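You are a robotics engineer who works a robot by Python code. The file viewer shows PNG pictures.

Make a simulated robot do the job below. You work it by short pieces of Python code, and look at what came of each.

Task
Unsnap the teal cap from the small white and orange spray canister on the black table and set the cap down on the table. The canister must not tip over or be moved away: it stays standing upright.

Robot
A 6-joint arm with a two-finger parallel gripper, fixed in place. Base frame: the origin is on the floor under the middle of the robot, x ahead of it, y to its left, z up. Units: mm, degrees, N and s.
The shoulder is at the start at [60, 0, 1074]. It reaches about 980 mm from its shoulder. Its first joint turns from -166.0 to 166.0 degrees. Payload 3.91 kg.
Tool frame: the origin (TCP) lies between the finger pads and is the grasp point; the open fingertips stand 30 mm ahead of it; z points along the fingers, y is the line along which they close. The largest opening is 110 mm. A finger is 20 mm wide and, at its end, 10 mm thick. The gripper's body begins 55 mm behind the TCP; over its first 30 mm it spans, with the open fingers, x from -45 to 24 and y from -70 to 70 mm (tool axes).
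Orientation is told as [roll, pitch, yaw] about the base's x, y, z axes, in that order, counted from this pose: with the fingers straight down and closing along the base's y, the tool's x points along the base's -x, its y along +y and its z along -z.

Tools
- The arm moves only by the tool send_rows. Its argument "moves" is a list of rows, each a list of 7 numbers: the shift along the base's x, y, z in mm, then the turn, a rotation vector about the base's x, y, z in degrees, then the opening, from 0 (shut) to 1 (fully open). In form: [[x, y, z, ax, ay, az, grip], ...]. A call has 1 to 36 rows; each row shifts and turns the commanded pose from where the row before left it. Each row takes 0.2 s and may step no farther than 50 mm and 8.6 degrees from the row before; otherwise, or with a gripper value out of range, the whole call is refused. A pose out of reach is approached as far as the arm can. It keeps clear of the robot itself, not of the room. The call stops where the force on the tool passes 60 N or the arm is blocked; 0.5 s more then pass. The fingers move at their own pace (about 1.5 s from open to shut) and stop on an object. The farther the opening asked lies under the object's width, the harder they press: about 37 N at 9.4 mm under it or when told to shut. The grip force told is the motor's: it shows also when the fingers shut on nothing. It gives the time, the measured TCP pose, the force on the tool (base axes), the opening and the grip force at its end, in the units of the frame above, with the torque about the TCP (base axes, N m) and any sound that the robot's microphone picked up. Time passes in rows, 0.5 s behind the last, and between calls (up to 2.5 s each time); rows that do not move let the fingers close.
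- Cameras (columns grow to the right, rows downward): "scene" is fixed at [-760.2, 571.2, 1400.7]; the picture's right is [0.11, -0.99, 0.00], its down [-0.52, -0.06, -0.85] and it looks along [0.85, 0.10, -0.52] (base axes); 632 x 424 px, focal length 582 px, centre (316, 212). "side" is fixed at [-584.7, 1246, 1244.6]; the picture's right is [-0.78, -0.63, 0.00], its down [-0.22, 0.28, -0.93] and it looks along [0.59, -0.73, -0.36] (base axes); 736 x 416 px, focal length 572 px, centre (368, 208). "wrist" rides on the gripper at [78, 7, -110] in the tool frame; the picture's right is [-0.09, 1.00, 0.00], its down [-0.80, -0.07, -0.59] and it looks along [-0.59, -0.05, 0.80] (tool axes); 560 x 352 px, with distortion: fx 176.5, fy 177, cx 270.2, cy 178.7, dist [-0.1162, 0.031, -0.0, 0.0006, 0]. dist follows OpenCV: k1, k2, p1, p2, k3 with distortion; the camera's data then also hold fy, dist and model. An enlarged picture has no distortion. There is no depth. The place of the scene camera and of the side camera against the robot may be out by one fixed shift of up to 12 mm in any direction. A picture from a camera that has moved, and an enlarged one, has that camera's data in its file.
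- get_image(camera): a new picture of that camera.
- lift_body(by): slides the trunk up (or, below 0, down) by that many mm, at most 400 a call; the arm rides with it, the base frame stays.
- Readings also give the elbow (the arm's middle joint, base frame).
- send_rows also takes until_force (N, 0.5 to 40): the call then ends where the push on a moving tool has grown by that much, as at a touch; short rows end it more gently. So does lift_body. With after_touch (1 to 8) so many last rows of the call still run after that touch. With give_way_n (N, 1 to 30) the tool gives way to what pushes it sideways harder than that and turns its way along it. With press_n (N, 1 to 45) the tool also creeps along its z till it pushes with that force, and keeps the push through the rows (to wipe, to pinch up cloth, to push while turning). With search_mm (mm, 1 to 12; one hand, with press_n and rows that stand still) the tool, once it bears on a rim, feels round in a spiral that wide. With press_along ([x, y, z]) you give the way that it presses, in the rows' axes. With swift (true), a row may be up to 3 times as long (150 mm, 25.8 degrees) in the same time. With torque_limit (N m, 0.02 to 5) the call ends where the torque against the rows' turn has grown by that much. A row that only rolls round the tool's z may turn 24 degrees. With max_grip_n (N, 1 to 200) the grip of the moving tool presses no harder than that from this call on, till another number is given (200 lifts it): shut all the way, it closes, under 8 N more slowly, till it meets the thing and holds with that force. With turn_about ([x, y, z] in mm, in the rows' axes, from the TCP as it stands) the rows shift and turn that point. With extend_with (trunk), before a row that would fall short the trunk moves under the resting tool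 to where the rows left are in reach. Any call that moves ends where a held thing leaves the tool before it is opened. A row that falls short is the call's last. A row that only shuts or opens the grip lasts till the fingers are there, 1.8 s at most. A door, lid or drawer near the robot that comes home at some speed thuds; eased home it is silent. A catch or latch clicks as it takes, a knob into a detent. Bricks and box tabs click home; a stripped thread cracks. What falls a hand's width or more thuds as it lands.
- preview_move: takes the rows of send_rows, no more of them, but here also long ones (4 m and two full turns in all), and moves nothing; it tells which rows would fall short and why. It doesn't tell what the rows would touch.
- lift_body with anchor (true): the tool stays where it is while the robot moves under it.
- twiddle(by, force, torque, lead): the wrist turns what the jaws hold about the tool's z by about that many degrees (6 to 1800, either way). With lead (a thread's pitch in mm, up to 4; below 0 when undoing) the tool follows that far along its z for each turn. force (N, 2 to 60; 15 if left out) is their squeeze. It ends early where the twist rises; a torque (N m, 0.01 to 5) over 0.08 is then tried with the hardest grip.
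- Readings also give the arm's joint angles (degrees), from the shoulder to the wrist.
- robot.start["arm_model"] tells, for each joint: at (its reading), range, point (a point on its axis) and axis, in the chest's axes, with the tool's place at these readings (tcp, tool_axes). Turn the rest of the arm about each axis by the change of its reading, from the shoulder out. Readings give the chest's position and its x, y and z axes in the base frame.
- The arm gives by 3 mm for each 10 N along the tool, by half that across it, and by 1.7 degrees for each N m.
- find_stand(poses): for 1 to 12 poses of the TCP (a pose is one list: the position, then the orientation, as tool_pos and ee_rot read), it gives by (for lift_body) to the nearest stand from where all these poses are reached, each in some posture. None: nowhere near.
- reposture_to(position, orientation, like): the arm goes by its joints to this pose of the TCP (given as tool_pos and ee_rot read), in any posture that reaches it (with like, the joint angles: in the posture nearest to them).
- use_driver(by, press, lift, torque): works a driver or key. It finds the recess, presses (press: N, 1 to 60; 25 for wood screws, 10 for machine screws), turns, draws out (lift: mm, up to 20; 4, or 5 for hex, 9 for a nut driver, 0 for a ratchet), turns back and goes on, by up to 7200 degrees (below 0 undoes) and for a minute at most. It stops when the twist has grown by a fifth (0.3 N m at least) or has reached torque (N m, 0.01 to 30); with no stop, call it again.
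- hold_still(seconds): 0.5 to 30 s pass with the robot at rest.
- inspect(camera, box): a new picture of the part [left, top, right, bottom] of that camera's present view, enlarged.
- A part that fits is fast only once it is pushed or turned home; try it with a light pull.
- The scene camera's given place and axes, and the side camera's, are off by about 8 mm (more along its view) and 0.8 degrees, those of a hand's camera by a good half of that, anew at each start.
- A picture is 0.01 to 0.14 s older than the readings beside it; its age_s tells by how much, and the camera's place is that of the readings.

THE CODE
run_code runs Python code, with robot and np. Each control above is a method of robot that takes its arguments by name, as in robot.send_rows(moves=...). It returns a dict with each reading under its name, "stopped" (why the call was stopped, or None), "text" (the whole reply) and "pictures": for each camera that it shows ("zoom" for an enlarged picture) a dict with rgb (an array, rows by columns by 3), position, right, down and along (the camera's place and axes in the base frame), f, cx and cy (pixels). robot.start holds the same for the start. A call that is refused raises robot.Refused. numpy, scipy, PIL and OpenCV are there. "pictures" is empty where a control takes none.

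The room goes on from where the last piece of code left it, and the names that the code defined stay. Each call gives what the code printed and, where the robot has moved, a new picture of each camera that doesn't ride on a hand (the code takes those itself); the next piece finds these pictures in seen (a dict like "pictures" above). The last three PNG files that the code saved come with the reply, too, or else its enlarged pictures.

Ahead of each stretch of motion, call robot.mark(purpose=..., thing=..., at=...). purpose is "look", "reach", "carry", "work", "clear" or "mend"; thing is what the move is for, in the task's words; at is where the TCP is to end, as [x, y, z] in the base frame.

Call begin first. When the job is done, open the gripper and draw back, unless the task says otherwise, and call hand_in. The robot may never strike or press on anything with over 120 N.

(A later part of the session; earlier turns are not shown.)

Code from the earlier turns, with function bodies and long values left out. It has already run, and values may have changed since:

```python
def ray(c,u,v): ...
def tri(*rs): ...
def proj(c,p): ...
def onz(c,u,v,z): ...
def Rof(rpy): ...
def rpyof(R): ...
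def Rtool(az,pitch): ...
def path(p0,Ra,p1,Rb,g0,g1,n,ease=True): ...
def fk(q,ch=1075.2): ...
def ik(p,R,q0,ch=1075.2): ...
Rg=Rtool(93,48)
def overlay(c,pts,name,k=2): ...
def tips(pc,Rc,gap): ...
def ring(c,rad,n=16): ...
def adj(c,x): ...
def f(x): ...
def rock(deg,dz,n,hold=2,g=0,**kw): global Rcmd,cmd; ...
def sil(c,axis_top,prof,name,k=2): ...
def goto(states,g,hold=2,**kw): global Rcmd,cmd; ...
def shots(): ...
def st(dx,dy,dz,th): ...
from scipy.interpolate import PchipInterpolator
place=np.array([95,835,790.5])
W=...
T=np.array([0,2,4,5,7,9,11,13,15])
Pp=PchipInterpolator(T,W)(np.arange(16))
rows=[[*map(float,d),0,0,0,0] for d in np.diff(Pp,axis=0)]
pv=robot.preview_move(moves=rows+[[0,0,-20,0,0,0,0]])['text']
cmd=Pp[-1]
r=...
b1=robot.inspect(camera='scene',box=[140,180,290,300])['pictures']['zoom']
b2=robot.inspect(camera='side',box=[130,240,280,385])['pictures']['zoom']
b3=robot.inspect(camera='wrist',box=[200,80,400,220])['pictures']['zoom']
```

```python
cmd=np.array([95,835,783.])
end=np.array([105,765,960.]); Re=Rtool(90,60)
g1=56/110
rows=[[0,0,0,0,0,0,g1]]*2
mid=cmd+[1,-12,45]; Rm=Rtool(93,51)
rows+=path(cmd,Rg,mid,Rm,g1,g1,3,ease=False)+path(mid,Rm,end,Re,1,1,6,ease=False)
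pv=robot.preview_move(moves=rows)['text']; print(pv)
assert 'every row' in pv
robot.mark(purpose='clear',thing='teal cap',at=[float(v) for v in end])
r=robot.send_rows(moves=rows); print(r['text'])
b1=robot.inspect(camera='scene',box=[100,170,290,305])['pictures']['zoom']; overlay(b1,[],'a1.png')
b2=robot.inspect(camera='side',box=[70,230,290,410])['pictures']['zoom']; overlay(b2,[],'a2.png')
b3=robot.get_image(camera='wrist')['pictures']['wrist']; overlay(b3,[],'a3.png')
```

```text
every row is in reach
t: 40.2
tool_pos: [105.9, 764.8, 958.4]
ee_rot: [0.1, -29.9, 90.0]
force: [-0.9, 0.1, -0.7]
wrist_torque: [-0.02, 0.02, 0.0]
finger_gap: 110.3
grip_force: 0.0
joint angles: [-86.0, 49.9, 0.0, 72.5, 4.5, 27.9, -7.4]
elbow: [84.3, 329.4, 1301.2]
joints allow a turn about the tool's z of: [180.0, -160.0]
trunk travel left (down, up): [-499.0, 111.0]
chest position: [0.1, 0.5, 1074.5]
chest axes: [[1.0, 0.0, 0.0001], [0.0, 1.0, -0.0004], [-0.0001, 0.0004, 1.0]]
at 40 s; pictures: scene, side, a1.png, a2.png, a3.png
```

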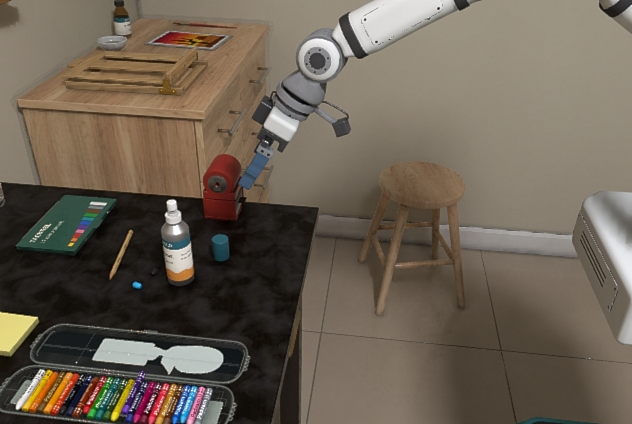

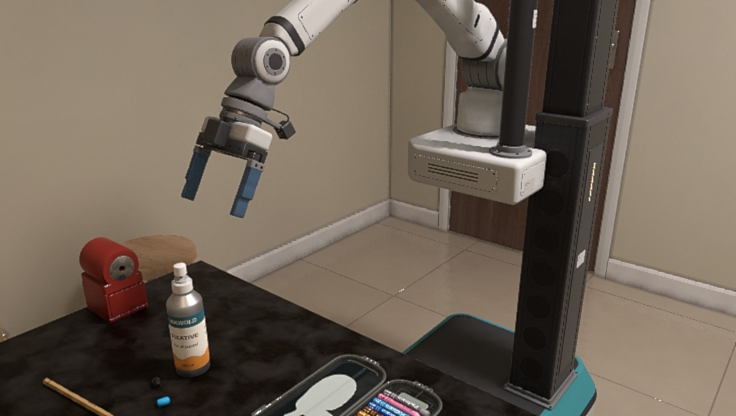

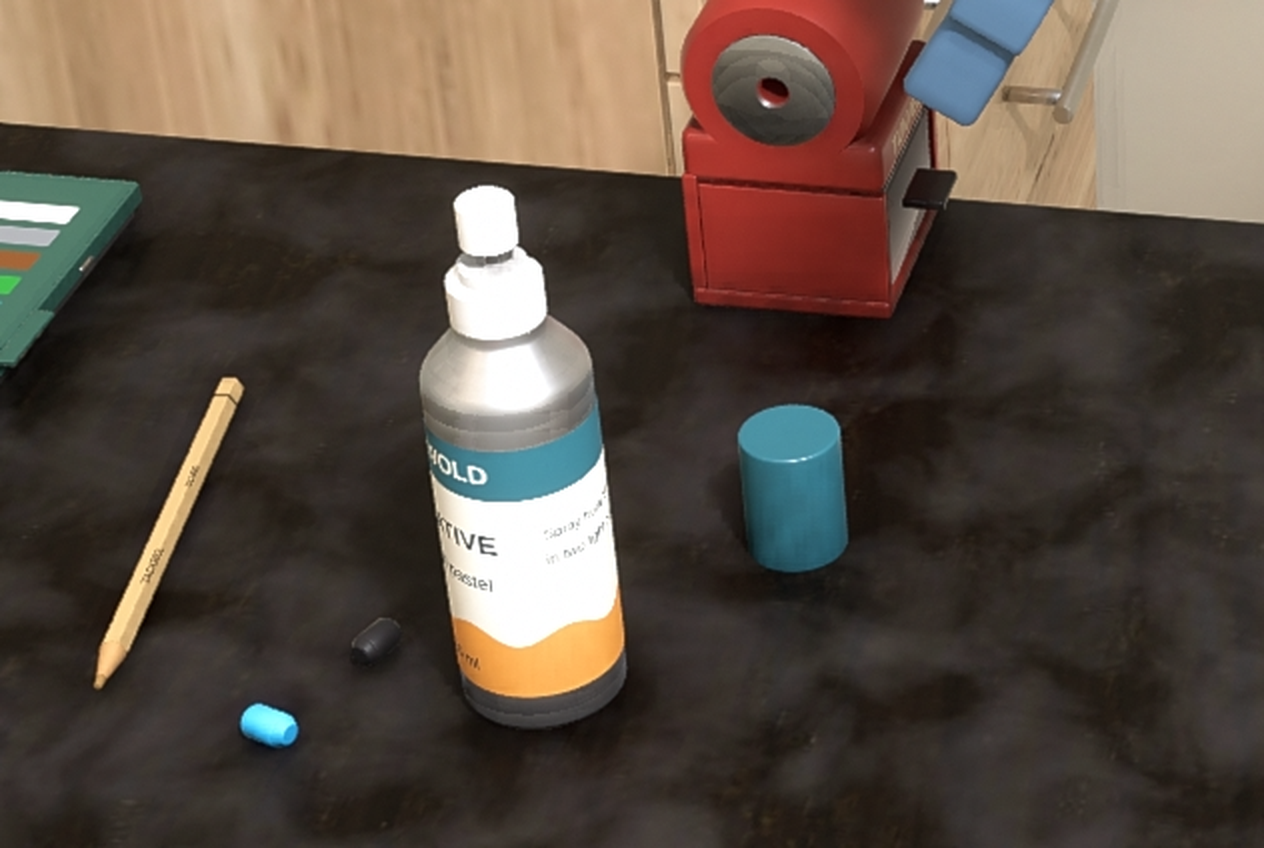

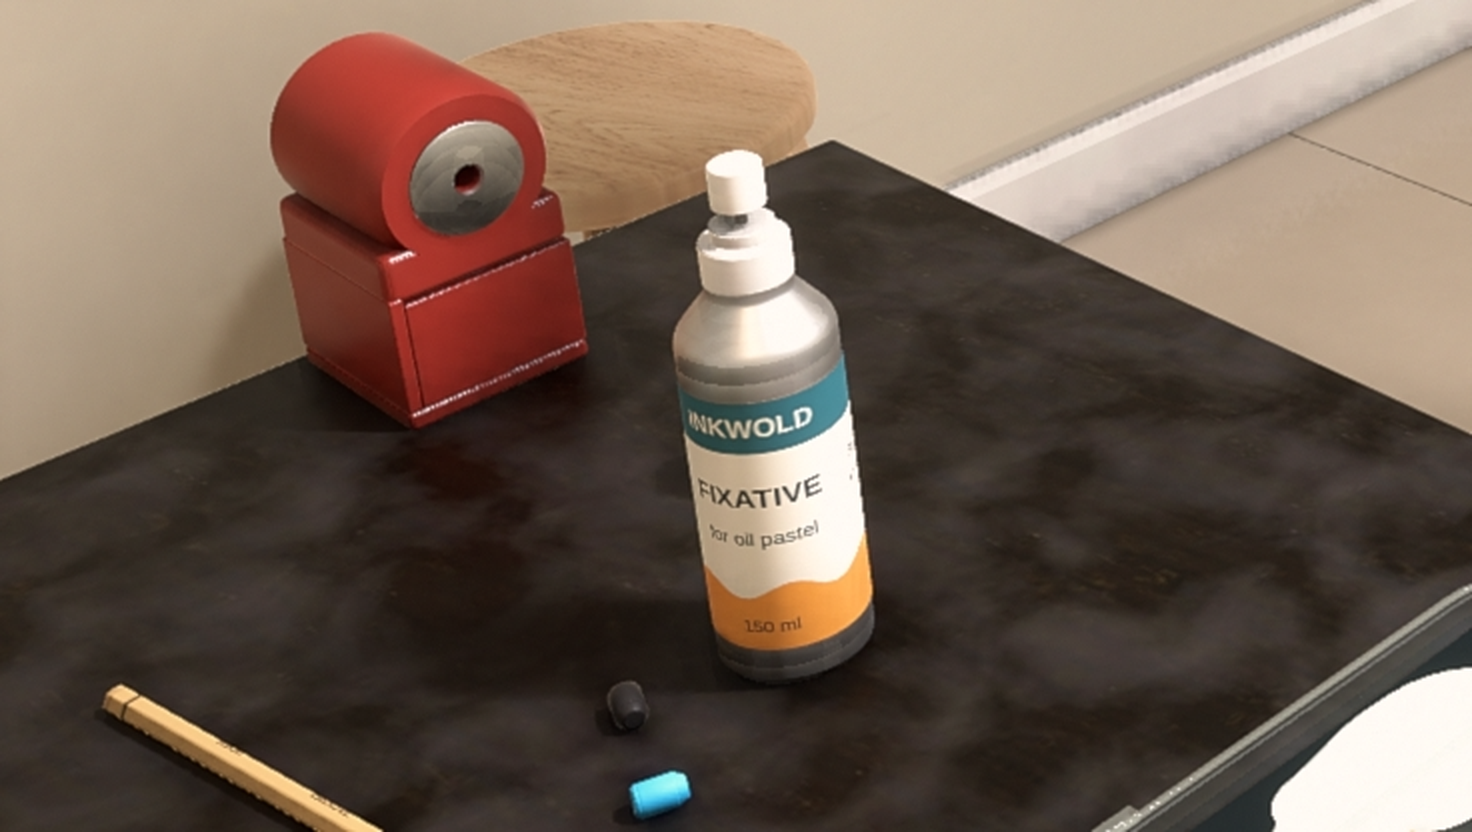

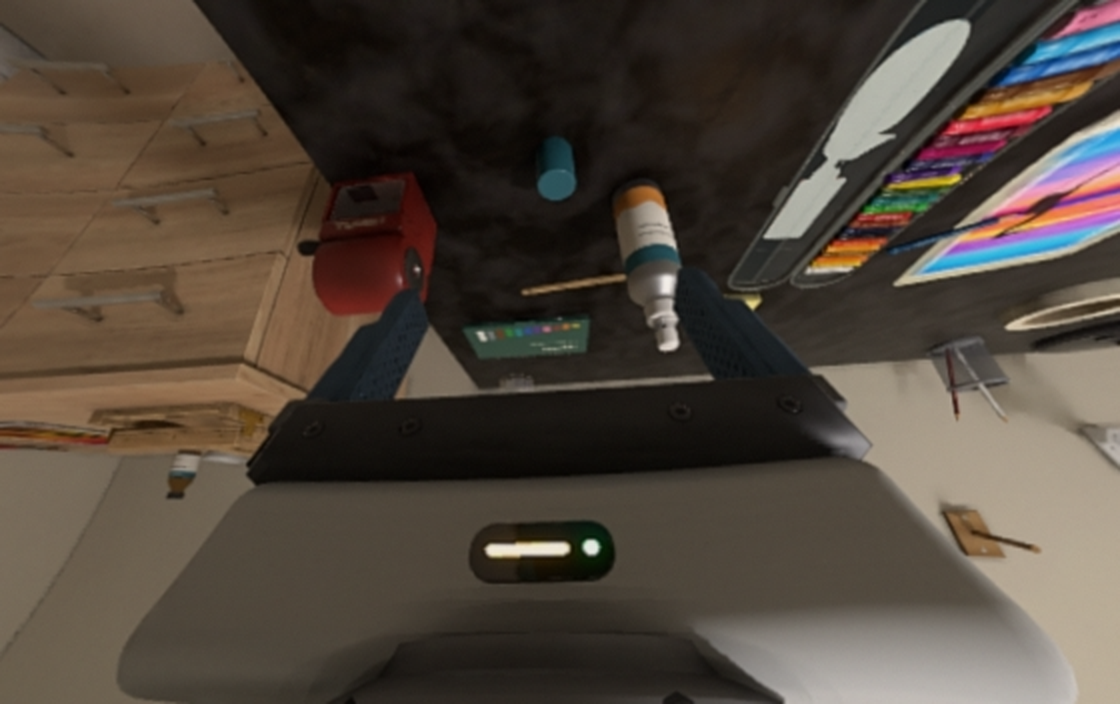

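Request:
hand_in()

```text
Handed in.
```

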